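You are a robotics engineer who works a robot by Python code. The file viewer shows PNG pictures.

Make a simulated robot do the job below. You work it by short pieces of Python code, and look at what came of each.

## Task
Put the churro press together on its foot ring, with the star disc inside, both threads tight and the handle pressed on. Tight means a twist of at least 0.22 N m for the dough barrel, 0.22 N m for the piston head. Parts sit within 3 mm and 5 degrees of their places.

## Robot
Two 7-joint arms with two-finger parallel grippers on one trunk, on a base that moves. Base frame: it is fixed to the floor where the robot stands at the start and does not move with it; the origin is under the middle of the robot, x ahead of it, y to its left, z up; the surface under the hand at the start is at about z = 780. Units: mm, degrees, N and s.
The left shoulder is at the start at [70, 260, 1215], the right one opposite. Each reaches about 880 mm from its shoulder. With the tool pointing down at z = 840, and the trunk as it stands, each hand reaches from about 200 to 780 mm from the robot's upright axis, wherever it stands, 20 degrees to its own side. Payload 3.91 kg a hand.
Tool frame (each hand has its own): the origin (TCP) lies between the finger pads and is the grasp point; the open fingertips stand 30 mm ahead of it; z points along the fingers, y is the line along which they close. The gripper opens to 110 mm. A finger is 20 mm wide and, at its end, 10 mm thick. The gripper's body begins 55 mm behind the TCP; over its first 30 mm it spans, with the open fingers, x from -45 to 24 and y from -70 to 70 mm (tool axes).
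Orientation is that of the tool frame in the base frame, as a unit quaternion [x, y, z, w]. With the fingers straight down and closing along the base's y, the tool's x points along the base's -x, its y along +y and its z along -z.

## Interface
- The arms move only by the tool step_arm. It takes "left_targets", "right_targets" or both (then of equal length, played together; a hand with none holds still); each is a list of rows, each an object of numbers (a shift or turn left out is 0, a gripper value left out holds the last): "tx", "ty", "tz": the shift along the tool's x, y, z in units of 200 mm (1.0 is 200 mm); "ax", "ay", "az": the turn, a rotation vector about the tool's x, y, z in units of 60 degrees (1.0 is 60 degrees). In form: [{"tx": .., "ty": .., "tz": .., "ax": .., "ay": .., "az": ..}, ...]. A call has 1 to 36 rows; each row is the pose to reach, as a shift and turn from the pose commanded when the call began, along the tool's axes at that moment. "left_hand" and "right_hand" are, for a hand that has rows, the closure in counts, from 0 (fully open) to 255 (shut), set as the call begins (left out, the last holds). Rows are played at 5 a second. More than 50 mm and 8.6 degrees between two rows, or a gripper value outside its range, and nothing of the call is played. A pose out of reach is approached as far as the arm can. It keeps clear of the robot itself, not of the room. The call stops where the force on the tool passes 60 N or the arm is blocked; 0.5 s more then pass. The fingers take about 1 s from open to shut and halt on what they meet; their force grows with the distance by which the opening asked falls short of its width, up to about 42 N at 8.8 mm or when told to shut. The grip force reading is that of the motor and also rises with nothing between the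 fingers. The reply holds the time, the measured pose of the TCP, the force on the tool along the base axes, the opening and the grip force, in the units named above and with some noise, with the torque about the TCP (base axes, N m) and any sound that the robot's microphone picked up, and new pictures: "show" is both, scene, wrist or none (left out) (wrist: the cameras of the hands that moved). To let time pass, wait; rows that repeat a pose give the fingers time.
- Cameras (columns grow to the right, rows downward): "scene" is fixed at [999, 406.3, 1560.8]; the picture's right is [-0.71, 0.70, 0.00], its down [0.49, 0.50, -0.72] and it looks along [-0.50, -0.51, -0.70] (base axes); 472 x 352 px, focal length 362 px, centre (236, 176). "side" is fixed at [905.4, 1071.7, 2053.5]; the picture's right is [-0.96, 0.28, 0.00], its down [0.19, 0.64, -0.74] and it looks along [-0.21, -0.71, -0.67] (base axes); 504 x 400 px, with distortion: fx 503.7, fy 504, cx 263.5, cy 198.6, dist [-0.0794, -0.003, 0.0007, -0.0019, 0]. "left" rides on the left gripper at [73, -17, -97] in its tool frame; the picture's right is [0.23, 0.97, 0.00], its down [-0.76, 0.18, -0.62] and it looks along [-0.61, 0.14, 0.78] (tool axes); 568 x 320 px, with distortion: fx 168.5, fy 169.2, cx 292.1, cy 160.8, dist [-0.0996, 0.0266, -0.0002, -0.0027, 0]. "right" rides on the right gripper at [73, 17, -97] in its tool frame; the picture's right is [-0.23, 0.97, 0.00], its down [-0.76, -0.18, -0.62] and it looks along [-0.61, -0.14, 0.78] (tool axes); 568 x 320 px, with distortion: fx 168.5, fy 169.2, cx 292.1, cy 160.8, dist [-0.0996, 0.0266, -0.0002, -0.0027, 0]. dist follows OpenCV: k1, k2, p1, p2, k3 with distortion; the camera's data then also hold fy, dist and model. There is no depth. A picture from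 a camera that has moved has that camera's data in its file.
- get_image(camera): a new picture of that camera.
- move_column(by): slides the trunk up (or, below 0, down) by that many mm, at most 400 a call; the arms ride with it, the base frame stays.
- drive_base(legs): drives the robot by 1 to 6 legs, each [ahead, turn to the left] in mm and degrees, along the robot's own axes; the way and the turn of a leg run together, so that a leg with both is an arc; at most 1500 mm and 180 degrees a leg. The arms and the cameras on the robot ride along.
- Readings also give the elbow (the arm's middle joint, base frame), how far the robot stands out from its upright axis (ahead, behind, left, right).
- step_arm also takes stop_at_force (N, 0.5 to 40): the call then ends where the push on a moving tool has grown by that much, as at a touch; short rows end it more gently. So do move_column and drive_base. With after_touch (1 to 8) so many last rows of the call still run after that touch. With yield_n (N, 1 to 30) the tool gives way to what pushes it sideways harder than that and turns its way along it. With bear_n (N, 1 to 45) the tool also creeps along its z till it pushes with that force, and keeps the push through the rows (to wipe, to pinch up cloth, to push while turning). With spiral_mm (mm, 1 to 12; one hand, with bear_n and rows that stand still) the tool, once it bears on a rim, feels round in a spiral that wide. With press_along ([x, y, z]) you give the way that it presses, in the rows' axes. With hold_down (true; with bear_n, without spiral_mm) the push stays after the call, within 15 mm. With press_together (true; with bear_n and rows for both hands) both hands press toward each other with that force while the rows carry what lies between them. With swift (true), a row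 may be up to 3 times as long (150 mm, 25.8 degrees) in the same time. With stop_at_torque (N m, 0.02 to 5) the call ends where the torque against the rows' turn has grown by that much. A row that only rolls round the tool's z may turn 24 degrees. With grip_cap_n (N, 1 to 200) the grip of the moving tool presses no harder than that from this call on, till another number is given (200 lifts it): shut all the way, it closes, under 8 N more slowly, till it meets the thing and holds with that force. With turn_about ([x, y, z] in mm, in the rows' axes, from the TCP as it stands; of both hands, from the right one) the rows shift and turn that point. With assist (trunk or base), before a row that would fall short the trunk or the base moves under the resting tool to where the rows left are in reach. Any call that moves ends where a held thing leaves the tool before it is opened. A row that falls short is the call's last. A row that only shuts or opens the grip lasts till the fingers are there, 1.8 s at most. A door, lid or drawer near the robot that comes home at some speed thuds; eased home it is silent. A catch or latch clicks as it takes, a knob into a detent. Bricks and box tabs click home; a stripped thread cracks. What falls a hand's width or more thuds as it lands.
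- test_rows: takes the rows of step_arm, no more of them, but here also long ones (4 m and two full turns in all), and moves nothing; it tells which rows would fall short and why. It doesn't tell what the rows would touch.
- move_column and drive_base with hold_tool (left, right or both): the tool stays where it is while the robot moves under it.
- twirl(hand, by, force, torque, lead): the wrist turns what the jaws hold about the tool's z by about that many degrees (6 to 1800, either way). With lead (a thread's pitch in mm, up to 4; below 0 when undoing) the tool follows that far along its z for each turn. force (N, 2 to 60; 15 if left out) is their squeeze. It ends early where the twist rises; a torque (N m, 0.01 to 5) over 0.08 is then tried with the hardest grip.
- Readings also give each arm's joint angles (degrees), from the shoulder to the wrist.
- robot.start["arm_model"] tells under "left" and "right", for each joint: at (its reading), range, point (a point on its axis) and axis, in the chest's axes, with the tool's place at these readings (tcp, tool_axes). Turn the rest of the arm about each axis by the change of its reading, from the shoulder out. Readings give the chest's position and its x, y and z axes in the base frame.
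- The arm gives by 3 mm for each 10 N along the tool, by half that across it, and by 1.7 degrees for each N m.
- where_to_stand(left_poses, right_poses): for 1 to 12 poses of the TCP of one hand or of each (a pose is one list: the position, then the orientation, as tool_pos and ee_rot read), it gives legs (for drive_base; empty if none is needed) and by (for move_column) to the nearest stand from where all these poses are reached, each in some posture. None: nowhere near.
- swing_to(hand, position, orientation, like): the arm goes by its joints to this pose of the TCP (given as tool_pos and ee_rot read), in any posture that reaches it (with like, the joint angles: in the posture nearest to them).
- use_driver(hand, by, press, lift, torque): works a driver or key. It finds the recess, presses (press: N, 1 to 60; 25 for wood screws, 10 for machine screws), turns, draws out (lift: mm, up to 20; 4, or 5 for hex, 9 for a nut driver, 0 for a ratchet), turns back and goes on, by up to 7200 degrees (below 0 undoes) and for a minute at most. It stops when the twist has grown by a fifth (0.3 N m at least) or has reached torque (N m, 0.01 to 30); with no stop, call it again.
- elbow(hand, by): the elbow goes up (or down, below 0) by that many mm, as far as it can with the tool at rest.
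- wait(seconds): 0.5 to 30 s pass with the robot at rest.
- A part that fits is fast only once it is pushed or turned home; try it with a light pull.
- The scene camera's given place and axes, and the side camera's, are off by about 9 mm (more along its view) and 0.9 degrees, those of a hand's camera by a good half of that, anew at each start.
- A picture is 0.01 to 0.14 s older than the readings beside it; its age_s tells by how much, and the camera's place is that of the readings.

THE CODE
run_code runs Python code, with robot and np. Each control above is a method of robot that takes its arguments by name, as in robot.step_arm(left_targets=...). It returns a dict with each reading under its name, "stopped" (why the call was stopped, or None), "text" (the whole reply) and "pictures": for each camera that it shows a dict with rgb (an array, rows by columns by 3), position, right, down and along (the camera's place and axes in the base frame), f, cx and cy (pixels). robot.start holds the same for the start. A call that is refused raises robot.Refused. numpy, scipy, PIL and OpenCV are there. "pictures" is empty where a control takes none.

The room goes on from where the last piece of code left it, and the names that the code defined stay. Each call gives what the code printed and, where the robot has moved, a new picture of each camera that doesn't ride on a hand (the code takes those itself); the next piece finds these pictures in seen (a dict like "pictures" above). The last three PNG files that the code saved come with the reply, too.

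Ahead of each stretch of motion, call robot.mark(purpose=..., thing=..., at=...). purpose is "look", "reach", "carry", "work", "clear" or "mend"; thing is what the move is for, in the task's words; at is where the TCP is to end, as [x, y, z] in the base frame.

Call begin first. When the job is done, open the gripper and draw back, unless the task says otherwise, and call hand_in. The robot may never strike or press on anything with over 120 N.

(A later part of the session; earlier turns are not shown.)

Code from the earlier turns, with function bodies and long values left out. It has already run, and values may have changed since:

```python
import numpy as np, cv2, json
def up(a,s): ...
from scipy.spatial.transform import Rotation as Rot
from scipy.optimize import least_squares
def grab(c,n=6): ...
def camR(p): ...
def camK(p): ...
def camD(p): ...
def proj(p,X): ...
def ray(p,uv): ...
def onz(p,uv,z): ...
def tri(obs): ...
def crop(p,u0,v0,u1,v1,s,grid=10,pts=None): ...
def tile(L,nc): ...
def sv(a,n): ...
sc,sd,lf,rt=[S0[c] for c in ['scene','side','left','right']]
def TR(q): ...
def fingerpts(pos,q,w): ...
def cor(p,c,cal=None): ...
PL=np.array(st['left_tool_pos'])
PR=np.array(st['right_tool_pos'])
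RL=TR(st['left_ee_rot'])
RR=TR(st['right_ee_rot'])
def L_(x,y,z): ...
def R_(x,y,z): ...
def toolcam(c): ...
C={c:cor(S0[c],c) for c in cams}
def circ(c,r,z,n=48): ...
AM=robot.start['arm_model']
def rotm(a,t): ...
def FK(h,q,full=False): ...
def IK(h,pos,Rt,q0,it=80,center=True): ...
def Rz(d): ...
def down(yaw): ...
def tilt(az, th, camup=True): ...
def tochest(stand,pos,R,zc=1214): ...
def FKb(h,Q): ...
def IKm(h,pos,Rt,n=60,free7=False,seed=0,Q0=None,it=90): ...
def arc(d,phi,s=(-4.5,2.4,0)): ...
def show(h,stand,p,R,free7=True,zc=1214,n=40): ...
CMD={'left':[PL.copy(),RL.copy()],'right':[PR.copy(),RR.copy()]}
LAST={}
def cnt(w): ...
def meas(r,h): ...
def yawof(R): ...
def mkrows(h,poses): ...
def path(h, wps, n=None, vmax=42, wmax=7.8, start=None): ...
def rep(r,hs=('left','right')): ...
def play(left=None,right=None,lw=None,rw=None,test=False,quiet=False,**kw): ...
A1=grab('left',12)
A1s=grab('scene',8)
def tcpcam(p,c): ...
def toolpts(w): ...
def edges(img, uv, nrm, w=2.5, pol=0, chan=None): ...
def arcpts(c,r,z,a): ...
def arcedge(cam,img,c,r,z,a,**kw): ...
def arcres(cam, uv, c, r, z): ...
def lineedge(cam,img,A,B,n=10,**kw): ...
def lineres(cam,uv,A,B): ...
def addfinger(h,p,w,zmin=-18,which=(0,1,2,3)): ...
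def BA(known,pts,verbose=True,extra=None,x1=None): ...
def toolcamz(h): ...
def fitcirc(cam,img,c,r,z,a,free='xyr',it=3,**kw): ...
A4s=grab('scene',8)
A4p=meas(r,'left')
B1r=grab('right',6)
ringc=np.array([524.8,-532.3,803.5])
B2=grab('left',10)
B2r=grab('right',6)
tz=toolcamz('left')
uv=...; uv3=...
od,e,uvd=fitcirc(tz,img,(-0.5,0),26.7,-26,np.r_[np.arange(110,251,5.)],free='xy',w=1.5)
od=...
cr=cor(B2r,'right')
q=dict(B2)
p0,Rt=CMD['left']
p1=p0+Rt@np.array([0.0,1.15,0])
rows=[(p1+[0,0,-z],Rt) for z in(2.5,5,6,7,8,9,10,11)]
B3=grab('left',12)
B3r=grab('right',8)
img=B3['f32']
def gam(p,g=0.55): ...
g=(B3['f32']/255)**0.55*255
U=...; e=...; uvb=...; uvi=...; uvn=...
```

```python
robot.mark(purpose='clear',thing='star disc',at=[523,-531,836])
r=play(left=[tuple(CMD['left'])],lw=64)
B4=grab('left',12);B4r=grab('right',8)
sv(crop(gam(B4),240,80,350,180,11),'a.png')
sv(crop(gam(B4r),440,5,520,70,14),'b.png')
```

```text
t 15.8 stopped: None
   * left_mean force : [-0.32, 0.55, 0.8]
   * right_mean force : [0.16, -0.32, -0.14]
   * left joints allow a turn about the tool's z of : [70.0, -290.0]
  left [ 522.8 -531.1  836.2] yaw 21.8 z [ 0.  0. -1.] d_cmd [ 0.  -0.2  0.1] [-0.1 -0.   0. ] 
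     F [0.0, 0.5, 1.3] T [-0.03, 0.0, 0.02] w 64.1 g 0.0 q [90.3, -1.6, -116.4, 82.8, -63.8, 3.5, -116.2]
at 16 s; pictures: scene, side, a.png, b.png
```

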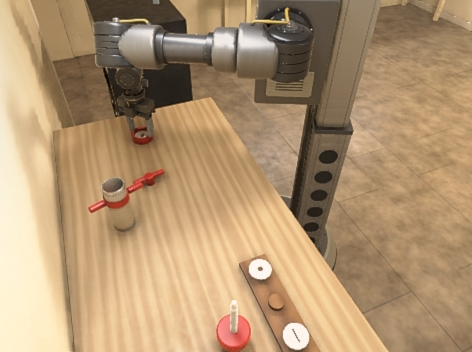

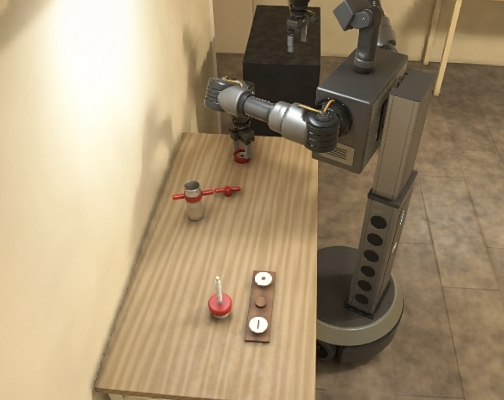

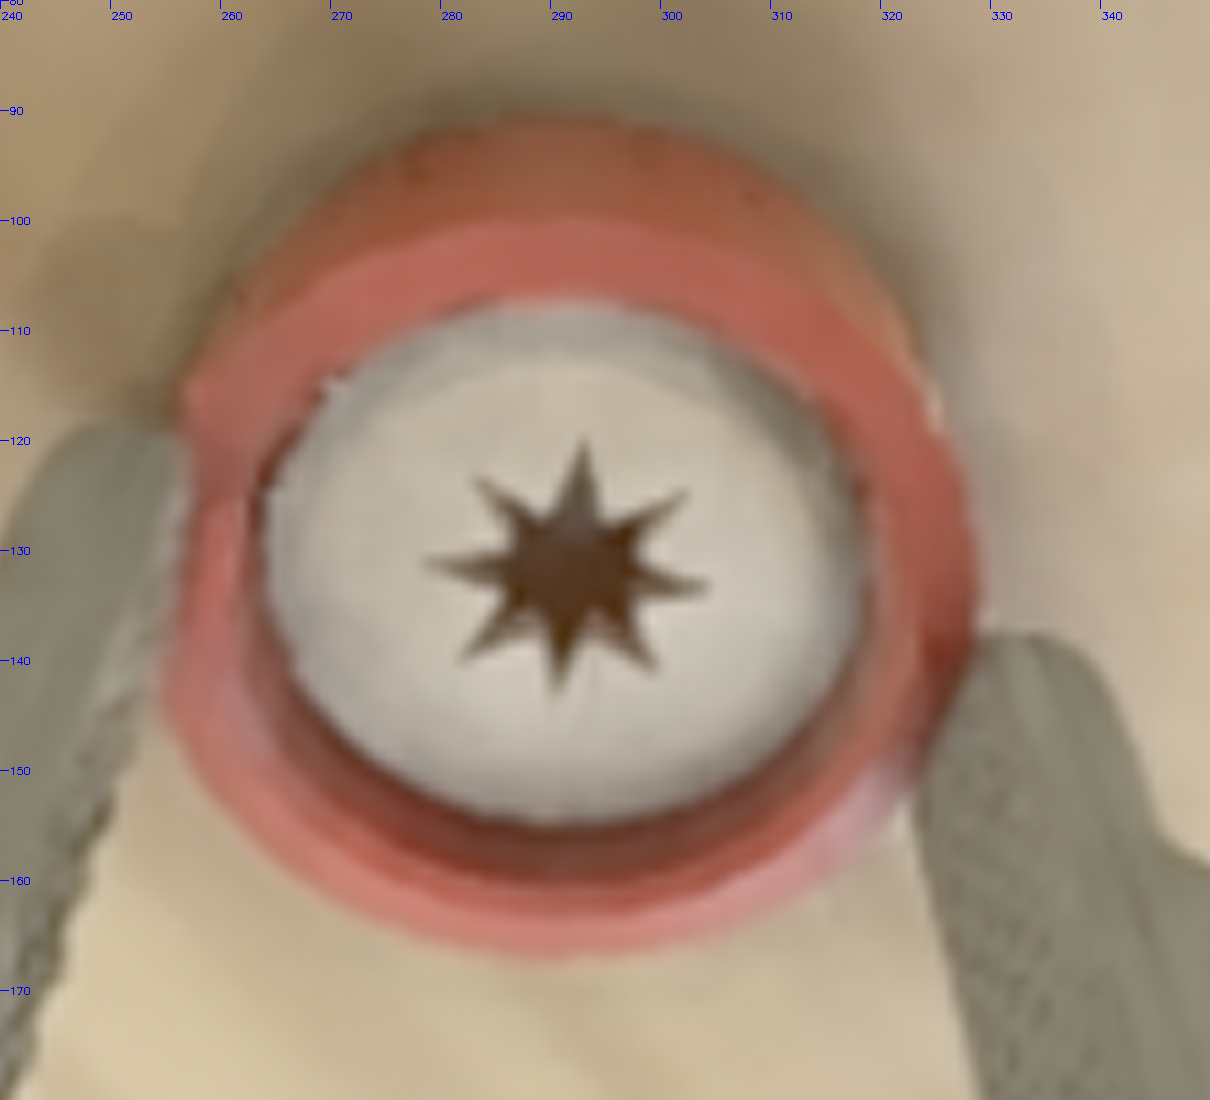

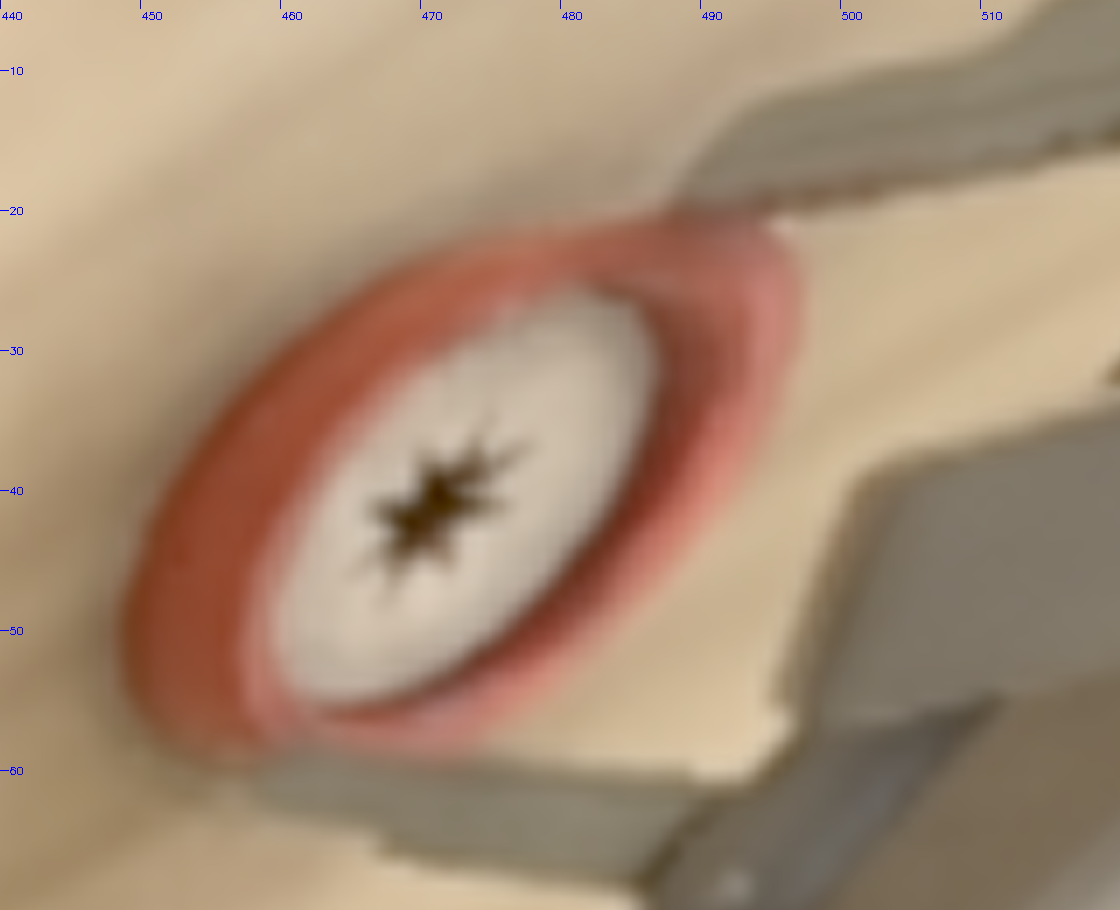

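```python
g=(B4['f32']/255)**0.55*255
od,e,uv=fitcirc(tz,g,(-0.8,0.3),26.7,-41,np.arange(80,281,6.),free='xyz',chan=[0,1,1],pol=-1,w=2); print(od,e,onz(tz,[(291.7,132.1)],od['z']))
def box(x0,x1,y0,y1,z0,z1,n=7):
    L=[];t=np.linspace(0,1,n)
    for a in(0,1):
        for b in(0,1):
            L+=[np.c_[x0+(x1-x0)*t,np.full(n,(y0,y1)[a]),np.full(n,(z0,z1)[b])],np.c_[np.full(n,(x0,x1)[a]),y0+(y1-y0)*t,np.full(n,(z0,z1)[b])],np.c_[np.full(n,(x0,x1)[a]),np.full(n,(y0,y1)[b]),z0+(z1-z0)*t]]
    return np.vstack(L)
def gmodel(h):
    t=cor(toolcam(h),h); cb=box(-12,12,-12,12,-24,0,5)@camR(t)+t['position']
    return np.vstack([box(-45,-24,-17,17,-95,-55,5),box(-24,24,-58,58,-100,-55,9),cb])
def W(pose,X): return pose[0]+X@pose[1].T
pA1=tcpcam(A1,'left'); pB4=tcpcam(B4,'left')
sv(tile([crop(gam(A4s),230,105,320,205,8,pts=proj(cor(A4s,'scene'),W(A4p,gmodel('left')))),crop(gam(A1s),235,205,325,305,8,pts=proj(cor(A1s,'scene'),W(pA1,gmodel('left'))))],2),'a.png')
sv(tile([crop(gam(sd),235,40,305,120,10,pts=proj(C['side'],W((PR,RR),gmodel('right')))),crop(gam(sd),285,145,355,225,10,pts=proj(C['side'],W((PL,RL),gmodel('left'))))],2),'c.png')
sv(crop(gam(B4r),470,0,568,100,11,pts=proj(cor(B4r,'right'),W(pB4,gmodel('left')))),'d.png')
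```

```text
{'x': -3.67, 'y': -0.01, 'r': 26.7, 'z': -46.29} 0.13 [[ -2.99450757  -0.13539268 -46.29      ]]
at 16 s; pictures: a.png, c.png, d.png
```

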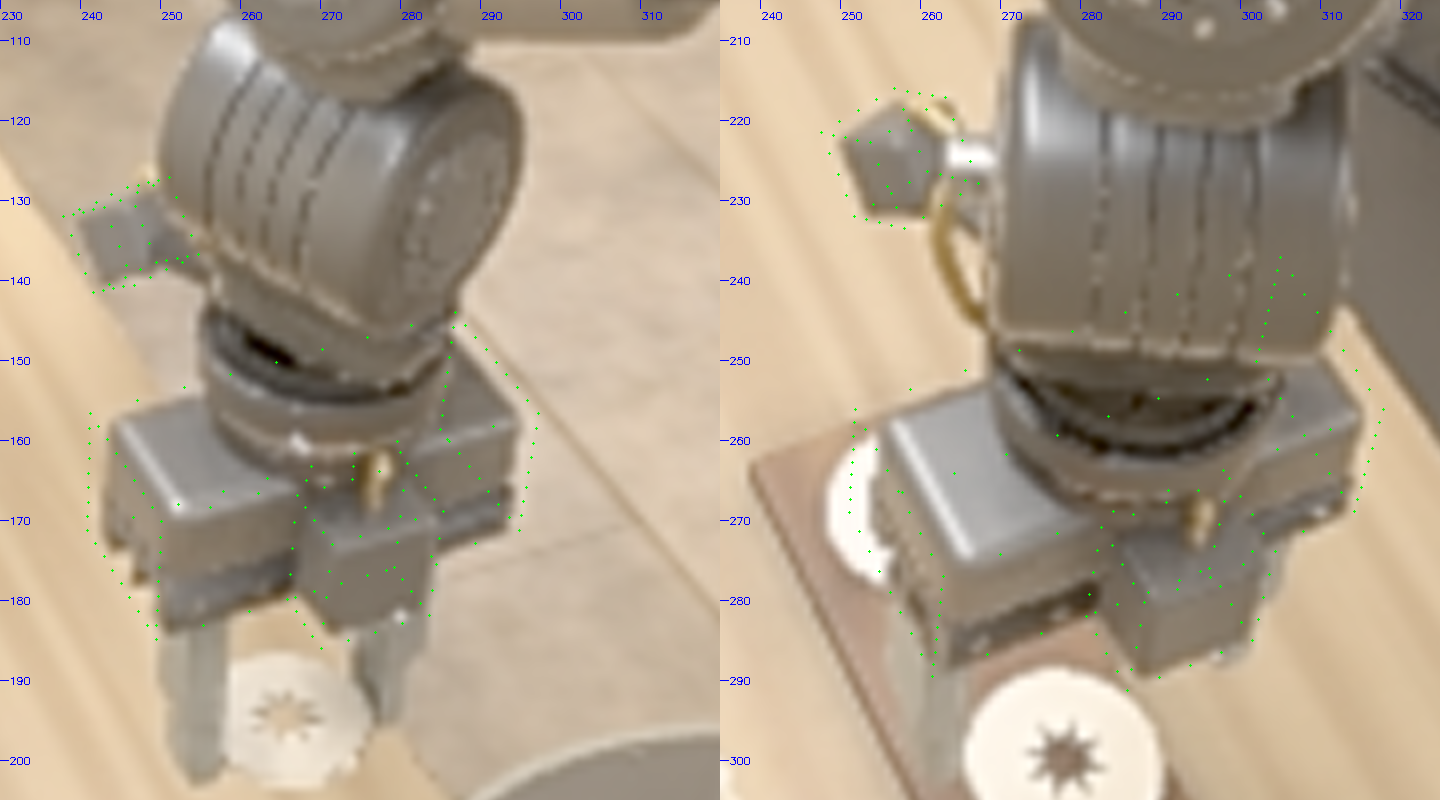

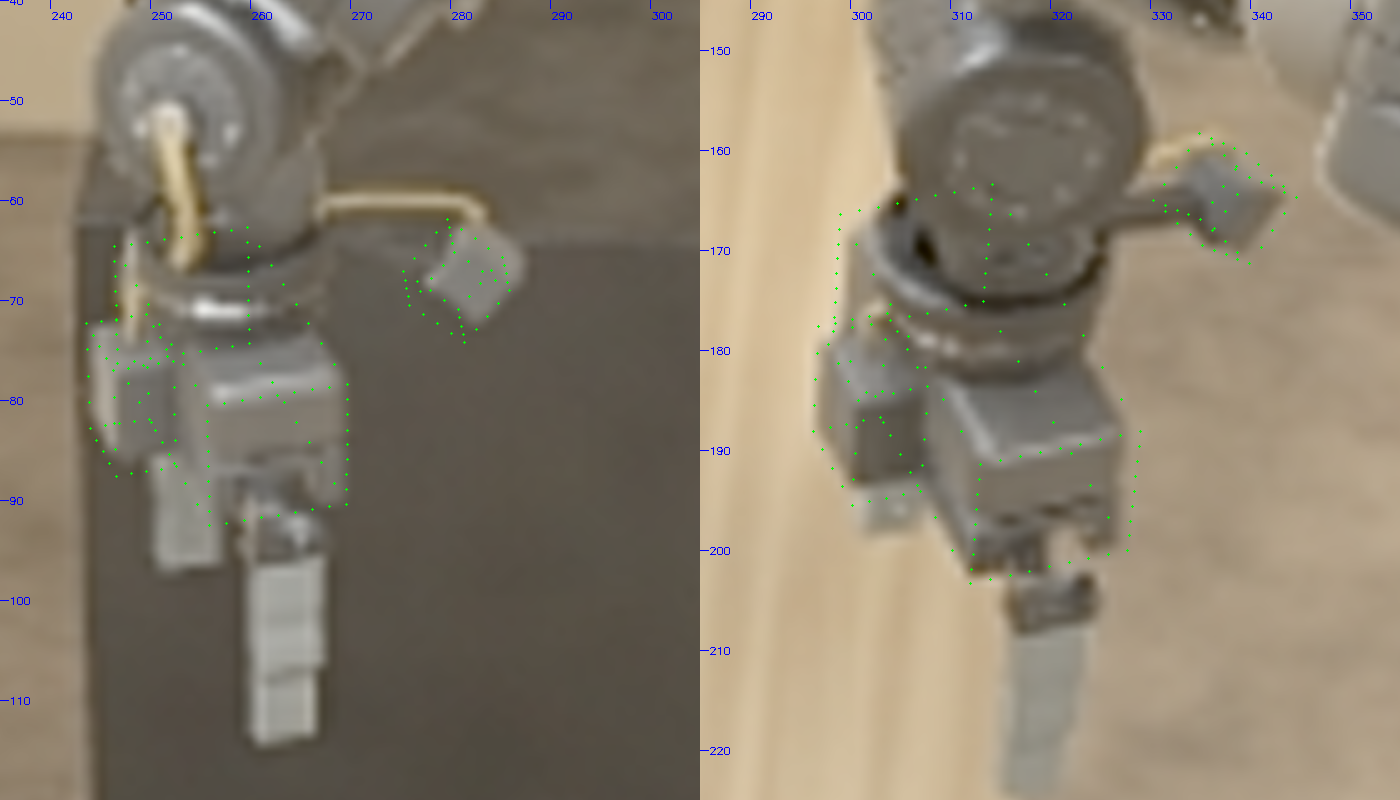

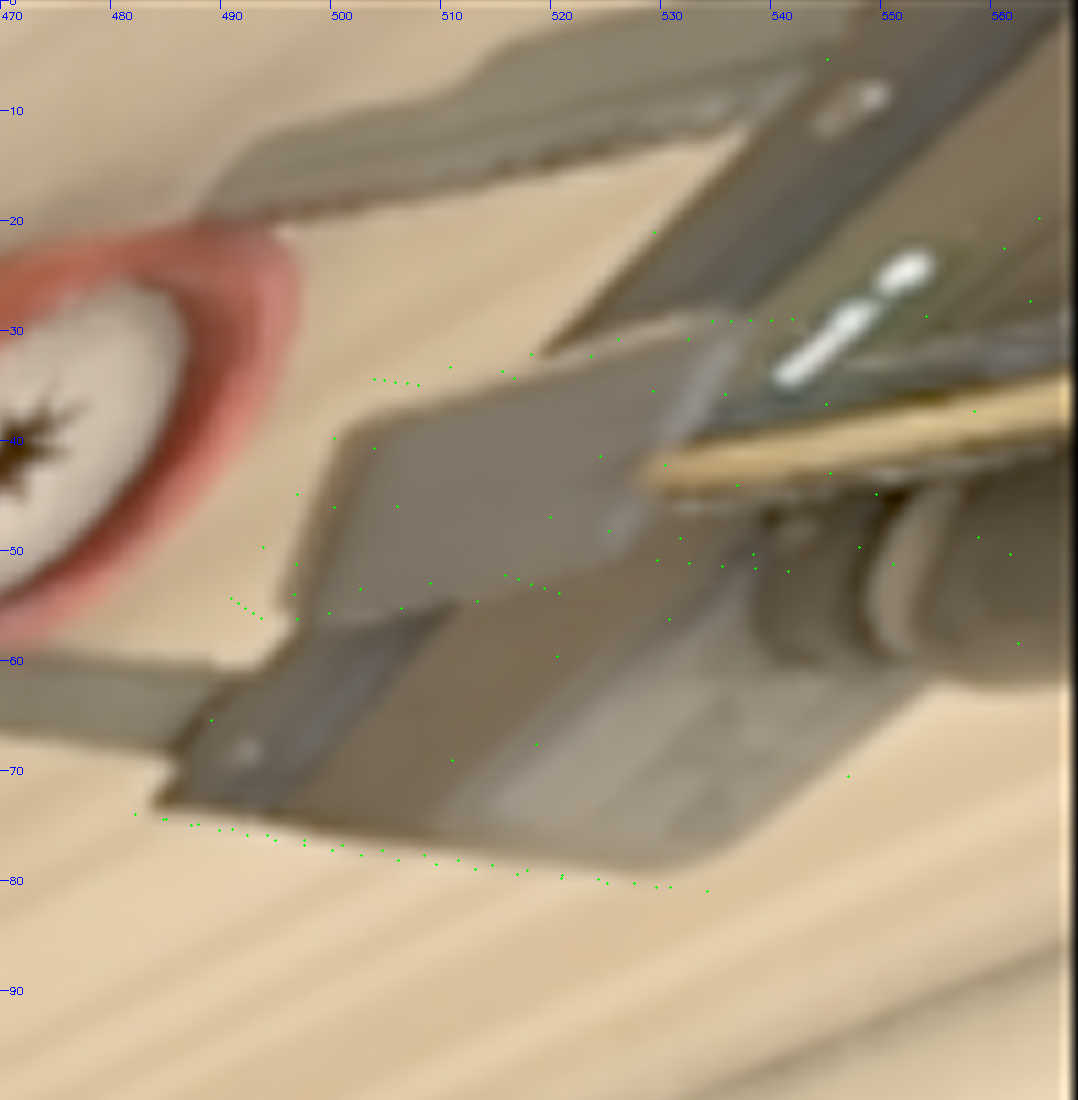

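```python
ringc=np.array([524.6,-531.9,805.7]); ZT=780.
def chest(): return np.array(LAST['chest position']),np.array(LAST['chest axes']).T
def toC(p,R):
    c,A=chest(); return A.T@(np.array(p,float)-c),A.T@R
def uvw(X): X=np.atleast_2d(X); return np.c_[X[:,0]*.929-X[:,1]*.369,X[:,0]*.369+X[:,1]*.929,X[:,2]]
az=13.
def holdpose(th,h0,b0,az=az):
    return np.r_[ringc[:2]-b0*np.array([np.cos(np.radians(az)),np.sin(np.radians(az))]),ZT+h0],tilt(az,th)
print(cor(toolcam('right'),'right')['position'])
for th,h0 in((16,32.5),(17,31.5),(19,29.5)):
    hp=holdpose(th,h0,21); X=W(hp,gmodel('right')); rad=np.hypot(*(X[:,:2]-ringc[:2]).T); m=(X[:,2]>ZT+110)&(X[:,2]<ZT+145)
    print(th,'lowest',(X[:,2].min()-ZT).round(1),'cam radius',rad[m].min().round(1),'tip low',(W(hp,np.array([[-10,0,30.]]))[0,2]-ZT).round(1))
hp=holdpose(17,31.5,21)
for a2 in(0,13,25):
  for nm,(p,R) in{'hold':holdpose(17,31.5,21,a2),'pre':holdpose(17,80,110,a2)}.items():
    o=IKm('right',*toC(p,R),n=100); print(a2,nm,p.round(0),[(q.round(0).tolist(),round(m)) for q,m,e in o[:4]])
pre=holdpose(17,80,110)
qR=np.array(LAST['right_joint angles']); qT=IKm('right',*toC(*pre),n=100)[0][0]
c,A=chest()
for s in np.linspace(0,1,11):
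    p,R,P,_=FK('right',qR+(qT-qR)*s,True); print(round(s,1),'tcp',uvw(c+A@p).round(0),'tip',uvw(c+A@(p+30*R[:,2])).round(0),'wrist',uvw(c+A@P[5]).round(0),'elbow',uvw(c+A@P[3]).round(0))
pl=path('right',[pre]); print(len(pl)); play(right=pl,test=True)
```

```text
[ 69.19291193  12.11000105 -97.91102334]
16 lowest 4.4 cam radius 85.6 tip low 14.6
17 lowest 4.5 cam radius 83.8 tip low 13.2
19 lowest 4.9 cam radius 80.1 tip low 10.3
0 hold [ 504. -532.  812.] [([47.0, 28.0, -107.0, 103.0, 33.0, -27.0, -132.0], 40), ([23.0, 26.0, -68.0, 104.0, 8.0, -23.0, -147.0], 25), ([-3.0, -20.0, 10.0, 100.0, -56.0, -35.0, 172.0], 0)]
0 pre [ 415. -532.  860.] [([44.0, 40.0, -107.0, 122.0, 38.0, -30.0, -143.0], 22), ([13.0, 37.0, -59.0, 123.0, 5.0, -28.0, -149.0], 21), ([-5.0, 18.0, -22.0, 123.0, -29.0, -29.0, -156.0], 16)]
13 hold [ 504. -537.  812.] [([50.0, 31.0, -103.0, 99.0, 18.0, -12.0, -127.0], 44), ([29.0, 29.0, -68.0, 99.0, -6.0, -11.0, -141.0], 31)]
13 pre [ 417. -557.  860.] [([10.0, 33.0, -34.0, 116.0, -31.0, -15.0, -143.0], 28), ([54.0, 45.0, -108.0, 116.0, 21.0, -14.0, -129.0], 28), ([29.0, 45.0, -69.0, 117.0, -4.0, -13.0, -136.0], 27)]
25 hold [ 506. -541.  812.] [([53.0, 31.0, -100.0, 94.0, 7.0, 3.0, -126.0], 46), ([32.0, 28.0, -62.0, 93.0, -23.0, 2.0, -143.0], 29)]
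25 pre [ 425. -578.  860.] [([33.0, 44.0, -63.0, 108.0, -20.0, 3.0, -135.0], 36), ([60.0, 46.0, -108.0, 108.0, 11.0, 4.0, -124.0], 36)]
0.0 tcp [[ 485. -674. 1137.]] tip [[ 485. -674. 1107.]] wrist [[ 485. -675. 1327.]] elbow [[ 240. -667. 1437.]]
0.1 tcp [[ 450. -720. 1111.]] tip [[ 453. -719. 1081.]] wrist [[ 429. -727. 1300.]] elbow [[ 179. -694. 1407.]]
0.2 tcp [[ 418. -748. 1072.]] tip [[ 424. -746. 1043.]] wrist [[ 376. -763. 1257.]] elbow [[ 125. -713. 1363.]]
0.3 tcp [[ 395. -757. 1023.]] tip [[ 405. -753.  995.]] wrist [[ 334. -781. 1201.]] elbow [[  80. -724. 1309.]]
0.4 tcp [[ 387. -747.  969.]] tip [[ 399. -742.  942.]] wrist [[ 306. -781. 1137.]] elbow [[  48. -725. 1246.]]
0.5 tcp [[ 394. -719.  915.]] tip [[ 410. -712.  891.]] wrist [[ 295. -762. 1072.]] elbow [[  31. -718. 1178.]]
0.6 tcp [[ 418. -673.  869.]] tip [[ 436. -664.  847.]] wrist [[ 303. -727. 1010.]] elbow [[  29. -703. 1110.]]
0.7 tcp [[ 455. -611.  837.]] tip [[ 475. -601.  818.]] wrist [[ 326. -677.  960.]] elbow [[  43. -680. 1043.]]
0.8 tcp [[ 501. -537.  823.]] tip [[ 523. -525.  807.]] wrist [[ 361. -615.  925.]] elbow [[  71. -651.  984.]]
0.9 tcp [[ 549. -453.  831.]] tip [[ 573. -439.  818.]] wrist [[ 403. -544.  910.]] elbow [[ 112. -615.  934.]]
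1.0 tcp [[ 593. -363.  860.]] tip [[ 617. -347.  851.]] wrist [[ 444. -466.  916.]] elbow [[ 161. -573.  897.]]
18
right hand would fall short: row 6, 7, 8, 9, 10, 11, 12, 13, 14, 15, 16, 17, 18 (row 6: joint 1, 7 at its end (1 is at the shoulder); short by 22.0 mm and 7.0 degrees; another posture of the arm reaches the last pose; with assist the robot looks for a place from which the rows are in reach)
at 16 s; pictures: scene, side
```

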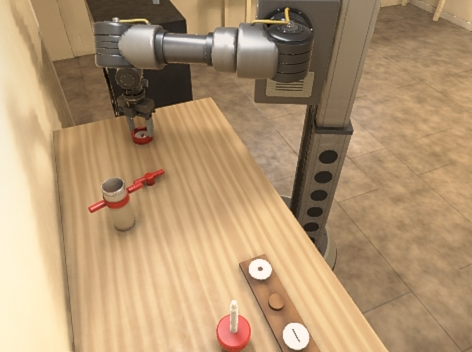

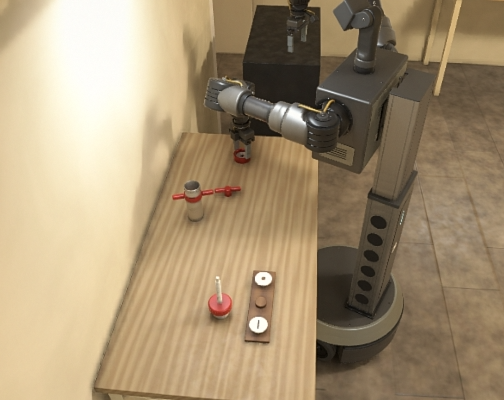

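```python
barc=np.array([774.,-247.1,930.])
p0,R0=CMD['left']
pl=path('left',[(p0+[0,0,22],down(26)),(p0+[30,35,100],down(60)),([690,-340,990],down(125)),([barc[0],barc[1],985],down(177))])
print(len(pl)); play(left=pl,test=True)
robot.mark(purpose='reach',thing='dough barrel',at=[774,-247,934])
r=play(left=pl,lw=80)
C1=grab('left',10); p,R=tcpcam(C1,'left'); print(p,R[:,2])
c=cor(C1,'left')
sv(up(C1['rgb'],2),'a.png')
sv(crop(gam(C1,.7),235,10,365,175,8,pts=proj(c,np.vstack([circ(barc,26.5,930),circ(barc,26.5,780)]))),'c.png')
```

```text
20
every row is in reach
t 20.4 stopped: None
   * left joints allow a turn about the tool's z of : [180.0, -160.0]
  left [ 772.6 -246.6  984. ] yaw 177.4 z [ 0.002 -0.008 -1.   ] d_cmd [-1.4  0.5 -1. ] [-0.5 -0.1  0.4] 
     F [0.5, 0.5, 0.3] T [-0.01, -0.02, -0.02] w 80.3 g 0.0 q [114.2, 54.1, -119.7, 112.2, -75.5, 9.1, 9.7]
[ 771.75681907 -245.48643993  984.25802217] [ 0.00169457 -0.00595692 -0.99998082]
at 20 s; pictures: scene, side, a.png, c.png
```

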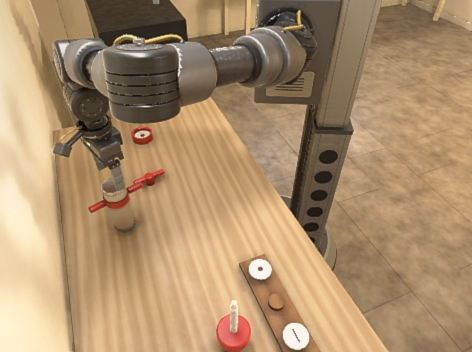

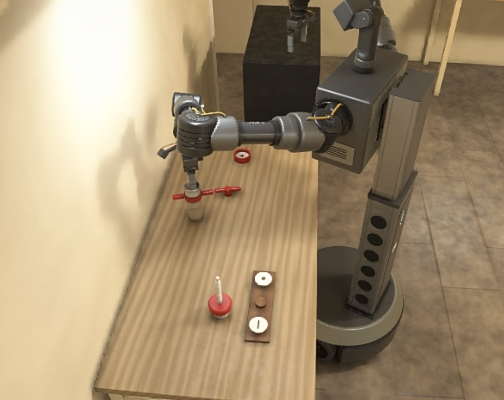

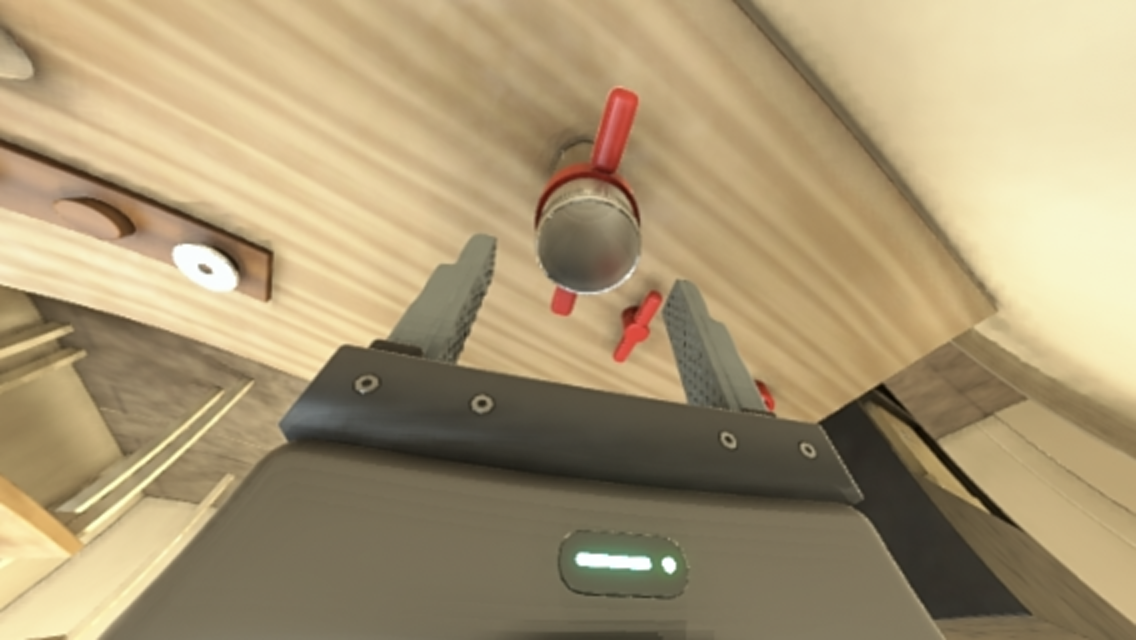

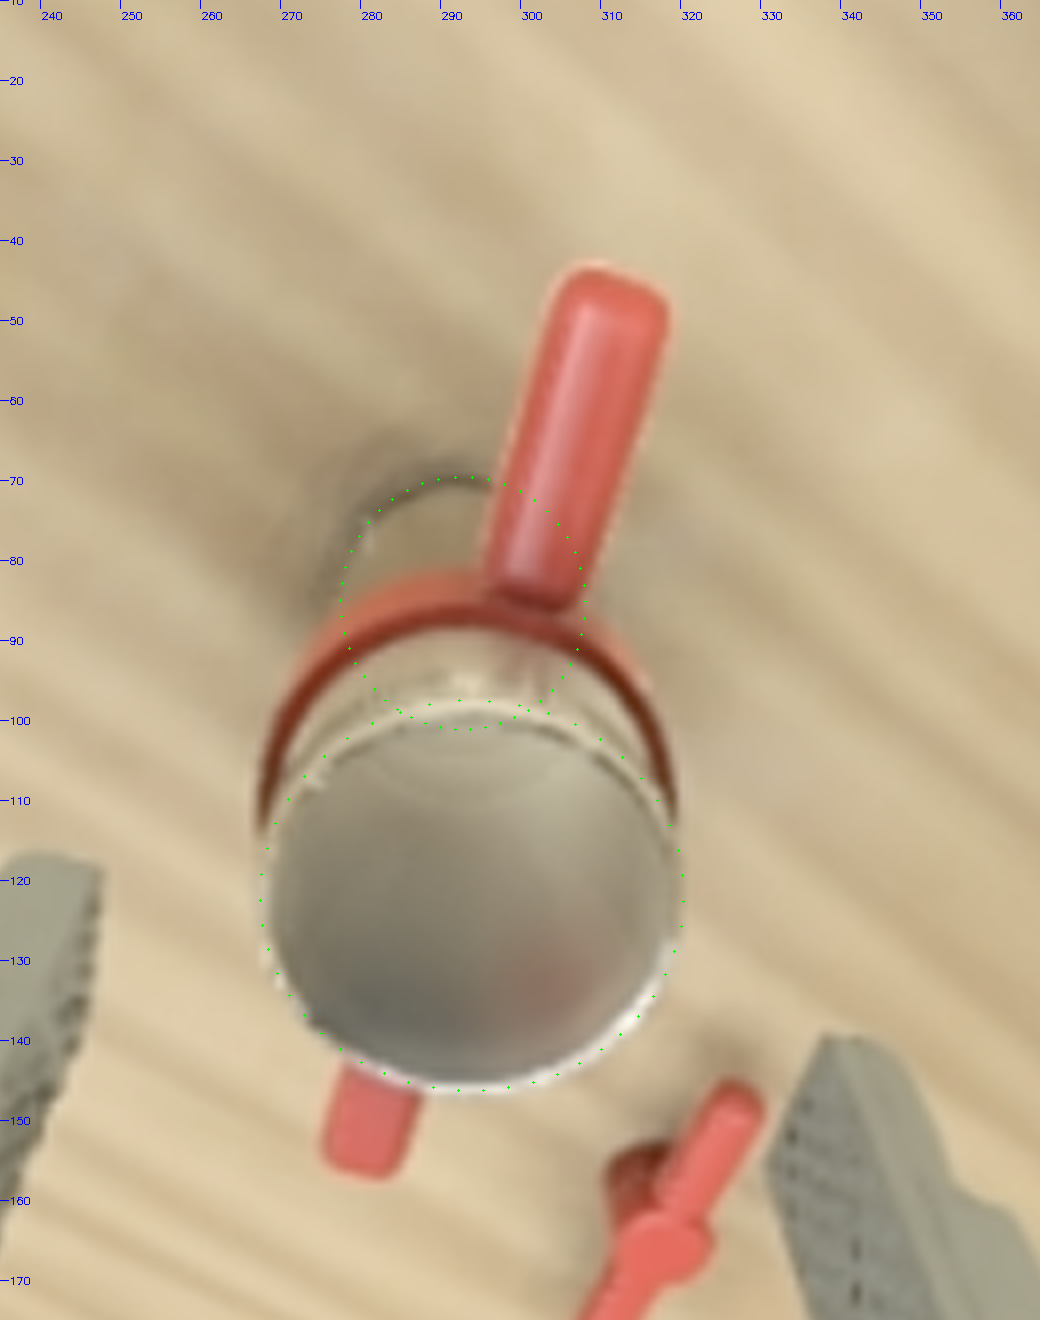

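```python
C1s=grab('scene',8);C1d=grab('side',8);C1r=grab('right',4)
c=cor(C1,'left'); g=(C1['f32']/255)**0.7*255
for z in(928,930,932):
    print(z,fitcirc(c,g,barc,25,z,np.arange(0,360,6.),chan=[1,1,1],pol=1,w=1.5)[:2])
camaz=np.degrees(np.arctan2(*(c['position']-barc)[1::-1]))
print('collar top inner',fitcirc(c,g,barc,26.3,900,camaz+np.r_[np.arange(-70,-25,5.),np.arange(25,70,5.),0,5,10],free='z',chan=[0,1,1],pol=-1,w=2.5)[:2])
print('collar top outer',fitcirc(c,g,barc,30,899,camaz+np.r_[np.arange(-70,-35,5.),np.arange(15,70,5.)],free='r',chan=[1,1,1],pol=1,w=2)[:2])
print('side grip ends',onz(c,[(312.5,44.5),(279.7,157)],888)-barc, onz(c,[(312.5,44.5),(279.7,157)],893)-barc)
print(tri([(c,(312.3,45)),(C['scene'],(89.7,209.5)),(C['side'],(172.5,196.8))]))
def cabdist(X):
    U=uvw(X); d=np.c_[np.maximum(0,np.maximum(378-U[:,0],U[:,0]-725)),np.maximum(0,U[:,1]+721),np.maximum(0,U[:,2]-996)]; return np.linalg.norm(d,axis=1)
cc,A=chest(); GM=np.vstack([gmodel('right')[::3],box(-10,10,-70,70,-55,30,3)])
for tp,th in(([380,-590,1050],40),([400,-570,1080],30),([360,-600,1100],45),([400,-570,1120],40),([420,-540,1050],30),([380,-590,1000],30)):
    for q,m,e in IKm('right',*toC(tp,tilt(13,th)),n=80)[:3]:
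        dm=[];zs=[]
        for s in np.linspace(0,1,21):
            p,R,P,_=FK('right',qR+(q-qR)*s,True); X=cc+(p+GM@R.T)@A.T; Pw=cc+P@A.T
            dm.append(min(cabdist(X).min(),cabdist(Pw[3:]).min()-55)); zs.append(X[:,2].min())
        print(tp,th,q.round(0),round(m),'cab',round(min(dm)),'zmin',round(min(zs)))
```

```text
928 ({'x': 773.02, 'y': -247.17, 'r': 25.66, 'z': 928.0}, 0.45)
930 ({'x': 773.96, 'y': -246.95, 'r': 25.33, 'z': 930.0}, 0.46)
932 ({'x': 774.89, 'y': -246.73, 'r': 25.01, 'z': 932.0}, 0.46)
collar top inner ({'x': 774.0, 'y': -247.1, 'r': 26.3, 'z': 896.8}, 0.34)
collar top outer ({'x': 774.0, 'y': -247.1, 'r': 29.77, 'z': 899.0}, 0.31)
side grip ends [[ 69.35616427  -5.1331864  -42.        ]
 [-74.81085015   5.18201459 -42.        ]] [[ 69.43751784  -4.56937435 -37.        ]
 [-71.07407135   5.48427967 -37.        ]]
(array([ 843.08028802, -251.63403722,  892.87998527]), [array([ 0.1, -0.1]), array([ 0.1, -0. ]), array([-0., -0.])])
[380, -590, 1050] 40 [-56. 139.  40. 138.  -7. -20. -74.] 6 cab 73 zmin 978
[380, -590, 1050] 40 [ 107.   50. -112.  138.  -29.  -20.  -72.] 6 cab 0 zmin 929
[380, -590, 1050] 40 [126. -15. 147. 140.  84. -16. -83.] 0 cab 66 zmin 809
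[400, -570, 1080] 30 [-58. 139.  39. 140.   5. -26. -80.] 4 cab 74 zmin 984
[400, -570, 1080] 30 [ 105.   50. -112.  140.  -19.  -25.  -76.] 4 cab 8 zmin 941
[400, -570, 1080] 30 [ 81.  51. -77. 141. -43. -24. -73.] 3 cab 4 zmin 942
[360, -600, 1100] 45 [-48. 134.  48. 139. -23.  -9. -64.] 5 cab 90 zmin 1026
[360, -600, 1100] 45 [ 119.   51. -111.  139.  -38.   -8.  -62.] 5 cab 28 zmin 971
[360, -600, 1100] 45 [139. -15. 145. 140.  76.  -5. -73.] 2 cab 47 zmin 844
[400, -570, 1120] 40 [-52. 139.  55. 138. -22. -15. -58.] 6 cab 95 zmin 1035
[400, -570, 1120] 40 [ 120.   44. -111.  138.  -33.  -14.  -57.] 6 cab 27 zmin 977
[400, -570, 1120] 40 [140. -22. 147. 140.  83. -10. -68.] 0 cab 37 zmin 832
[420, -540, 1050] 30 [  99.   43. -113.  140.  -15.  -34.  -79.] 4 cab 0 zmin 914
[420, -540, 1050] 30 [ 76.  44. -77. 140. -43. -33. -75.] 4 cab 0 zmin 908
[420, -540, 1050] 30 [-65. 146.  40. 140.  10. -34. -83.] 1 cab 70 zmin 962
[380, -590, 1000] 30 [  88.   56. -111.  136.  -10.  -24.  -97.] 8 cab 0 zmin 890
[380, -590, 1000] 30 [ 59.  56. -70. 136. -35. -24. -95.] 8 cab 0 zmin 891
at 20 s; pictures: none, as the robot has not moved
```

```python
def swingcheck(h,q0,q1,n=17):
    Q=q0+(q1-q0)*np.linspace(0,1,n)[:,None]; p,R,P,_=FKb(h,Q); dm=[];zs=[];dv=[]
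    for i in range(n):
        X=cc+(p[i]+GM@R[i].T)@A.T; Pw=cc+P[i]@A.T; fa=np.linspace(Pw[3],Pw[5],4)
        dm.append(min(cabdist(X).min(),cabdist(fa).min()-55)); zs.append(X[:,2].min())
        d=p[-1]-p[0]; t=np.clip((p[i]-p[0])@d/(d@d),0,1); dv.append(np.linalg.norm(p[i]-p[0]-t*d))
    return round(min(dm)),round(min(zs)),round(max(dv)),round(p[:,2].min()-min(p[0,2],p[-1,2]))
res=[]
for b in(40,110):
  for lat in(0,70):
    for z in(1000,1080,1160):
      for th in(45,65,85):
        tp=np.r_[ringc[:2]-b*np.array([.974,.225])+lat*np.array([-.225,.974]),z]
        for q0 in([110,45,-112,125,-35,-10,-70],):
            o=IKm('right',*toC(tp,tilt(13,th)),Q0=[q0],it=40)
            if o: q,m,e=o[0]; print(b,lat,z,th,q.round(0),round(m),swingcheck('right',qR,q))
```

```text
40 0 1000 45 [  98.   27. -108.  124.  -35.  -25.  -64.] 20 (0, 876, 189, -56)
40 0 1000 65 [ 109.   15. -111.  115.  -49.   -6.  -51.] 29 (0, 892, 187, -53)
40 0 1000 85 [ 114.    3. -116.  102.  -57.   16.  -50.] 26 (0, 904, 190, -56)
40 0 1080 45 [ 110.   27. -105.  126.  -39.  -17.  -54.] 18 (0, 938, 164, -80)
40 0 1080 65 [ 119.   16. -109.  116.  -50.    4.  -47.] 28 (0, 954, 163, -78)
40 0 1080 85 [ 125.    3. -115.  102.  -56.   26.  -49.] 26 (0, 960, 167, -87)
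40 0 1160 45 [ 121.   28. -102.  124.  -42.   -6.  -48.] 20 (30, 994, 149, -88)
40 0 1160 65 [ 128.   17. -106.  112.  -51.   16.  -46.] 32 (28, 1006, 152, -89)
40 0 1160 85 [ 134.    3. -115.   98.  -57.   38.  -52.] 26 (4, 999, 158, -104)
40 70 1000 45 [ 101.   18. -109.  132.  -39.  -36.  -50.] 12 (0, 878, 190, -61)
40 70 1000 65 [ 111.    8. -110.  123.  -50.  -12.  -37.] 21 (0, 910, 179, -45)
40 70 1000 85 [ 116.   -2. -113.  110.  -56.   12.  -37.] 21 (0, 924, 177, -41)
40 70 1080 45 [ 114.   18. -106.  134.  -41.  -26.  -39.] 10 (0, 948, 158, -78)
40 70 1080 65 [ 122.   10. -106.  124.  -49.   -0.  -33.] 20 (0, 975, 153, -65)
40 70 1080 85 [ 126.   -0. -110.  110.  -55.   24.  -37.] 23 (0, 977, 154, -66)
40 70 1160 45 [ 125.   20. -101.  132.  -43.  -12.  -33.] 12 (42, 1009, 142, -80)
40 70 1160 65 [ 131.   12. -102.  120.  -50.   12.  -33.] 24 (39, 1029, 141, -75)
40 70 1160 85 [ 136.    1. -108.  106.  -55.   36.  -39.] 24 (21, 1017, 144, -81)
110 0 1000 45 [  99.   38. -109.  134.  -35.  -27.  -67.] 10 (0, 886, 184, -45)
110 0 1000 65 [ 110.   25. -112.  128.  -49.  -10.  -50.] 16 (0, 899, 183, -42)
110 0 1000 85 [ 116.   12. -117.  117.  -56.   10.  -46.] 27 (0, 912, 183, -42)
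110 0 1080 45 [ 112.   38. -107.  136.  -39.  -17.  -55.] 8 (3, 948, 160, -67)
110 0 1080 65 [ 121.   26. -109.  128.  -50.    2.  -46.] 16 (4, 963, 159, -64)
110 0 1080 85 [ 127.   13. -115.  116.  -56.   22.  -46.] 28 (0, 972, 161, -70)
110 0 1160 45 [ 124.   38. -103.  134.  -42.   -5.  -48.] 10 (46, 1006, 145, -72)
110 0 1160 65 [ 131.   27. -106.  124.  -52.   15.  -44.] 20 (48, 1017, 148, -73)
110 0 1160 85 [ 136.   13. -114.  112.  -57.   34.  -49.] 27 (25, 1020, 152, -86)
110 70 1000 45 [ 103.   26. -114.  143.  -36.  -41.  -51.] 1 (0, 884, 187, -53)
110 70 1000 65 [ 113.   15. -113.  136.  -49.  -17.  -33.] 8 (0, 916, 176, -35)
110 70 1000 85 [ 118.    5. -114.  125.  -55.    7.  -32.] 19 (0, 939, 171, -28)
110 70 1080 65 [ 125.   18. -108.  137.  -48.   -3.  -30.] 7 (10, 984, 148, -52)
110 70 1080 85 [ 128.    8. -110.  124.  -54.   20.  -32.] 20 (0, 994, 148, -51)
110 70 1160 45 [ 131.   29. -105.  144.  -40.  -13.  -31.] 0 (57, 1023, 136, -63)
110 70 1160 65 [ 134.   21. -102.  133.  -50.   11.  -30.] 11 (57, 1040, 135, -59)
110 70 1160 85 [ 138.   10. -106.  120.  -55.   33.  -35.] 24 (40, 1036, 137, -64)
at 20 s; pictures: none, as the robot has not moved
```

```python
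def tabdist(X):
    U=uvw(X); d=np.c_[np.maximum(0,373-U[:,0]),np.maximum(0,-461-U[:,1]),np.maximum(0,U[:,2]-780)]; return np.linalg.norm(d,axis=1)
qP=np.array([45,42,-90,116,8,-13,-132.])
def evalswing(q0,q1,n=15):
    Q=q0+(q1-q0)*np.linspace(0,1,n)[:,None]; p,R,P,_=FKb('right',Q)
    X=(cc+(p[:,None]+np.einsum('kj,nij->nki',GM[::2],R))@A.T).reshape(-1,3); Pw=cc+P@A.T; fa=np.concatenate([Pw[:,3],Pw[:,4],Pw[:,5],(Pw[:,3]+Pw[:,4])/2])
    d=p[-1]-p[0]; t=np.clip((p-p[0])@d/(d@d),0,1); dv=np.linalg.norm(p-p[0]-t[:,None]*d,axis=1).max()
    L=np.linalg.norm(np.diff(p,axis=0),axis=1).sum(); pe=cc+A@p[-1]; Re=A@R[-1]
    ang=np.degrees(Rot.from_matrix(Re.T@pre[1]).magnitude())
    return dict(cab=min(cabdist(X).min(),cabdist(fa).min()-55),tab=tabdist(X).min(),dv=dv,sink=p[:,2].min()-min(p[0,2],p[-1,2]),L=L+np.linalg.norm(pe-pre[0]),ang=ang,pe=pe,ze=Re[:,2])
def cost(q,q0=qR):
    e=evalswing(q0,q); rng=np.array(AM['right']['range']); m=np.minimum(q-rng[:,0],rng[:,1]-q).min()
    return e['L']+3*e['ang']+20*(max(0,70-e['cab'])+max(0,60-e['tab'])+max(0,e['dv']-185)+max(0,-42-e['sink'])+max(0,10-m)+max(0,q[1]-75)+max(0,10-q[0]))
from scipy.optimize import minimize
for q0 in([130,25,-105,125,-45,5,-60],[70,60,-100,130,0,-20,-110],[100,50,-110,130,-20,-20,-90]):
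    s=minimize(cost,q0,method='Powell',options=dict(maxfev=2500,xtol=.5,ftol=1e-3)); print(s.x.round(0),round(s.fun),{k:np.round(v,1) for k,v in evalswing(qR,s.x).items()})
```

```text
[ 133.   67. -113.  134.  -42.   22.  -70.] 962 {'cab': np.float64(70.0), 'tab': np.float64(297.8), 'dv': np.float64(163.9), 'sink': np.float64(-39.8), 'L': np.float64(874.9), 'ang': np.float64(29.2), 'pe': array([ 283.9, -638.7, 1164. ]), 'ze': array([ 0.6,  0.3, -0.7])}
[  63.   92.  -95.  136.    5.   38. -114.] 1178 {'cab': np.float64(70.0), 'tab': np.float64(223.4), 'dv': np.float64(137.1), 'sink': np.float64(-37.2), 'L': np.float64(725.8), 'ang': np.float64(26.9), 'pe': array([ 197.4, -586.9, 1077. ]), 'ze': array([ 0.8,  0.6, -0. ])}
[ 117.   65. -109.  126.  -23.   31.  -74.] 960 {'cab': np.float64(69.9), 'tab': np.float64(293.0), 'dv': np.float64(142.6), 'sink': np.float64(-38.4), 'L': np.float64(873.9), 'ang': np.float64(27.9), 'pe': array([ 329.6, -619. , 1175.5]), 'ze': array([ 0.7,  0.6, -0.5])}
at 20 s; pictures: none, as the robot has not moved
```

```python
qs=np.array([122,66,-110,129,-28,28,-75.]); print({k:np.round(v,1) for k,v in evalswing(qR,qs).items()})
p_,R_=FK('right',qs); ps=cc+A@p_; Rs=A@R_
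robot.mark(purpose='reach',thing='foot ring',at=[504,-537,812])
r=robot.swing_to(hand='right',position=[float(v) for v in ps],orientation=[float(v) for v in Rot.from_matrix(Rs).as_quat()],like=[float(v) for v in qs])
CMD['right']=[ps,Rot.from_matrix(Rs).as_matrix()]
rep(r,['right'])
pre=holdpose(17,62,85)
pl=path('right',[([385,-570,960],tilt(15,22)),pre]); print(len(pl)); play(right=pl,test=True)
D0=grab('right',4); sv(up(D0['rgb'],2),'a.png')
```

```text
{'cab': np.float64(72.4), 'tab': np.float64(293.9), 'dv': np.float64(147.5), 'sink': np.float64(-37.6), 'L': np.float64(874.4), 'ang': np.float64(27.1), 'pe': array([ 316.7, -615.7, 1172.9]), 'ze': array([ 0.7,  0.5, -0.5])}
t 26.1 stopped: None
  right [ 316.2 -615.3 1173.3] yaw -149.8 z [ 0.671  0.515 -0.533] d_cmd [-0.5  0.4  0.4] [ 0.1  0.1 -0.2] 
     F [-0.1, -0.3, 0.3] T [0.02, 0.02, 0.02] w 109.8 g 0.0 q [117.2, 66.4, -103.8, 129.1, -30.8, 27.5, -75.1]
10
every row is in reach
at 26 s; pictures: scene, side, a.png
```

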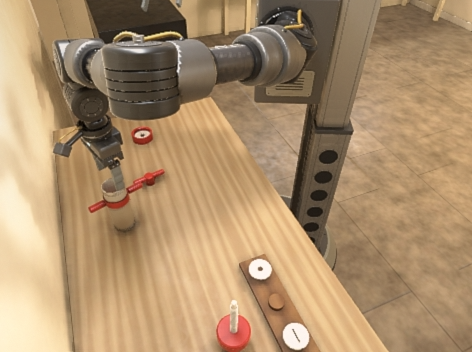

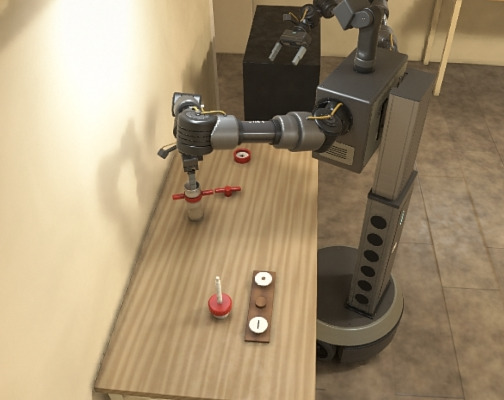

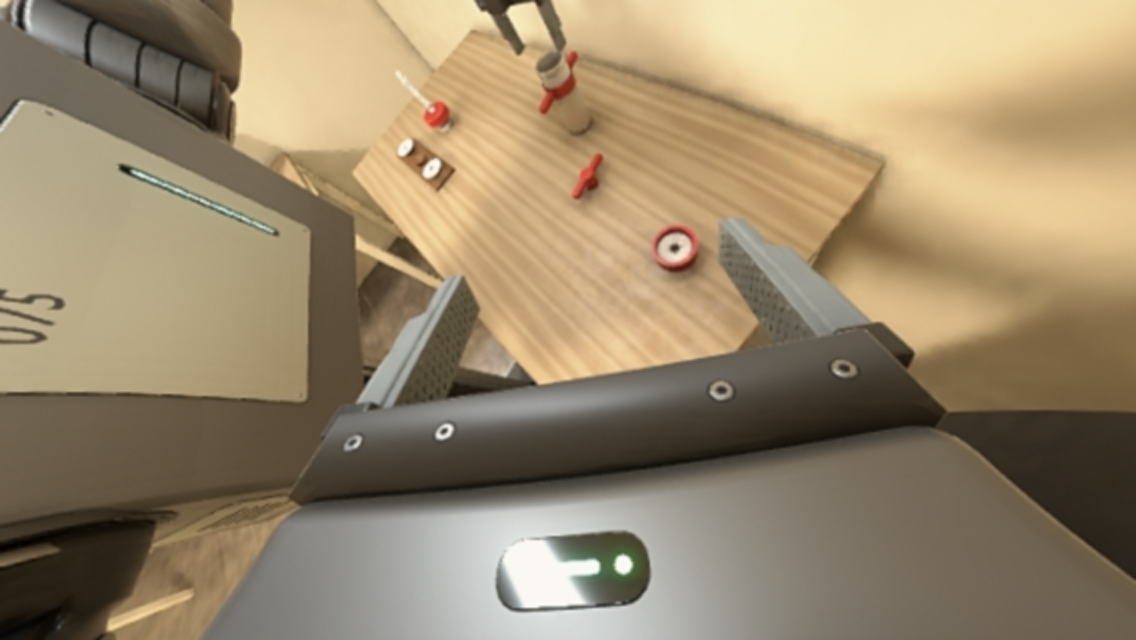

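```python
tg=CMD['left'][0]+np.array([2.0,-1.5,-51.3])
prr=path('right',[([385,-570,960],tilt(15,22)),pre],n=13)
pll=path('left',[(tg,down(177))],n=13)
robot.mark(purpose='reach',thing='dough barrel and foot ring',at=[774,-247,933])
r=play(left=pll,right=prr,lw=72,rw=92)
D1=grab('left',10);D1r=grab('right',10)
pr,Rr=tcpcam(D1r,'right'); print(tcpcam(D1,'left')[0],pr,Rr[:,2])
cr=cor(D1r,'right')
sv(up(np.vstack([D1['rgb'],D1r['rgb']]),2),'a.png')
u,v=proj(cr,ringc)[0]; tr=cor(toolcam('right'),'right')
sv(crop(gam(D1r,.7),u-70,v-45,u+70,v+65,9,pts=np.vstack([proj(cr,np.vstack([circ(ringc,34.5,805.7),circ(ringc,28.5,805.7),circ(ringc,35,780)])),proj(tr,toolpts(r['right_grip_width']))])),'c.png')
for z in(-1,-3,-5): print(fitcirc(tz,D1['f32'],(0,0),25.3,z,np.arange(0,360,6.),chan=[1,1,1],pol=1,w=2)[:2])
sv(crop(gam(D1,.7),225,70,365,200,8,pts=proj(tz,circ((0,0),25.3,-3))),'d.png')
```

```text
t 29.1 stopped: None
   * left joints allow a turn about the tool's z of : [180.0, -160.0]
   * right joints allow a turn about the tool's z of : [310.0, -50.0]
  left [ 774.5 -246.3  933.3] yaw 177.1 z [-0.    -0.004 -1.   ] d_cmd [-1.5  2.3 -0.4] [-0.2  0.   0.1] 
     F [-0.1, 0.3, 0.2] T [0.04, 0.01, 0.03] w 72.0 g 0.2 q [108.3, 53.5, -122.6, 110.0, -69.5, 4.1, 8.1]
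  right [ 438.8 -549.4  840.5] yaw -167.1 z [ 0.933  0.216 -0.29 ] d_cmd [-3.   1.6 -1.5] [ 0.3 -0.1 -0.1] 
     F [0.1, -0.4, -0.3] T [0.02, -0.01, 0.0] w 91.8 g 0.0 q [55.3, 40.2, -111.8, 111.2, 24.4, -13.3, -127.7]
[ 774.63235952 -246.90809594  933.09785965] [ 438.44567679 -549.90965983  841.57244939] [ 0.93229275  0.21645231 -0.28979064]
({'x': 0.35, 'y': 0.04, 'r': 24.74, 'z': -1.0}, 0.91)
({'x': -1.1, 'y': -0.32, 'r': 25.23, 'z': -3.0}, 0.91)
({'x': -2.55, 'y': -0.68, 'r': 25.71, 'z': -5.0}, 0.9)
at 29 s; pictures: scene, side, a.png, c.png, d.png
```

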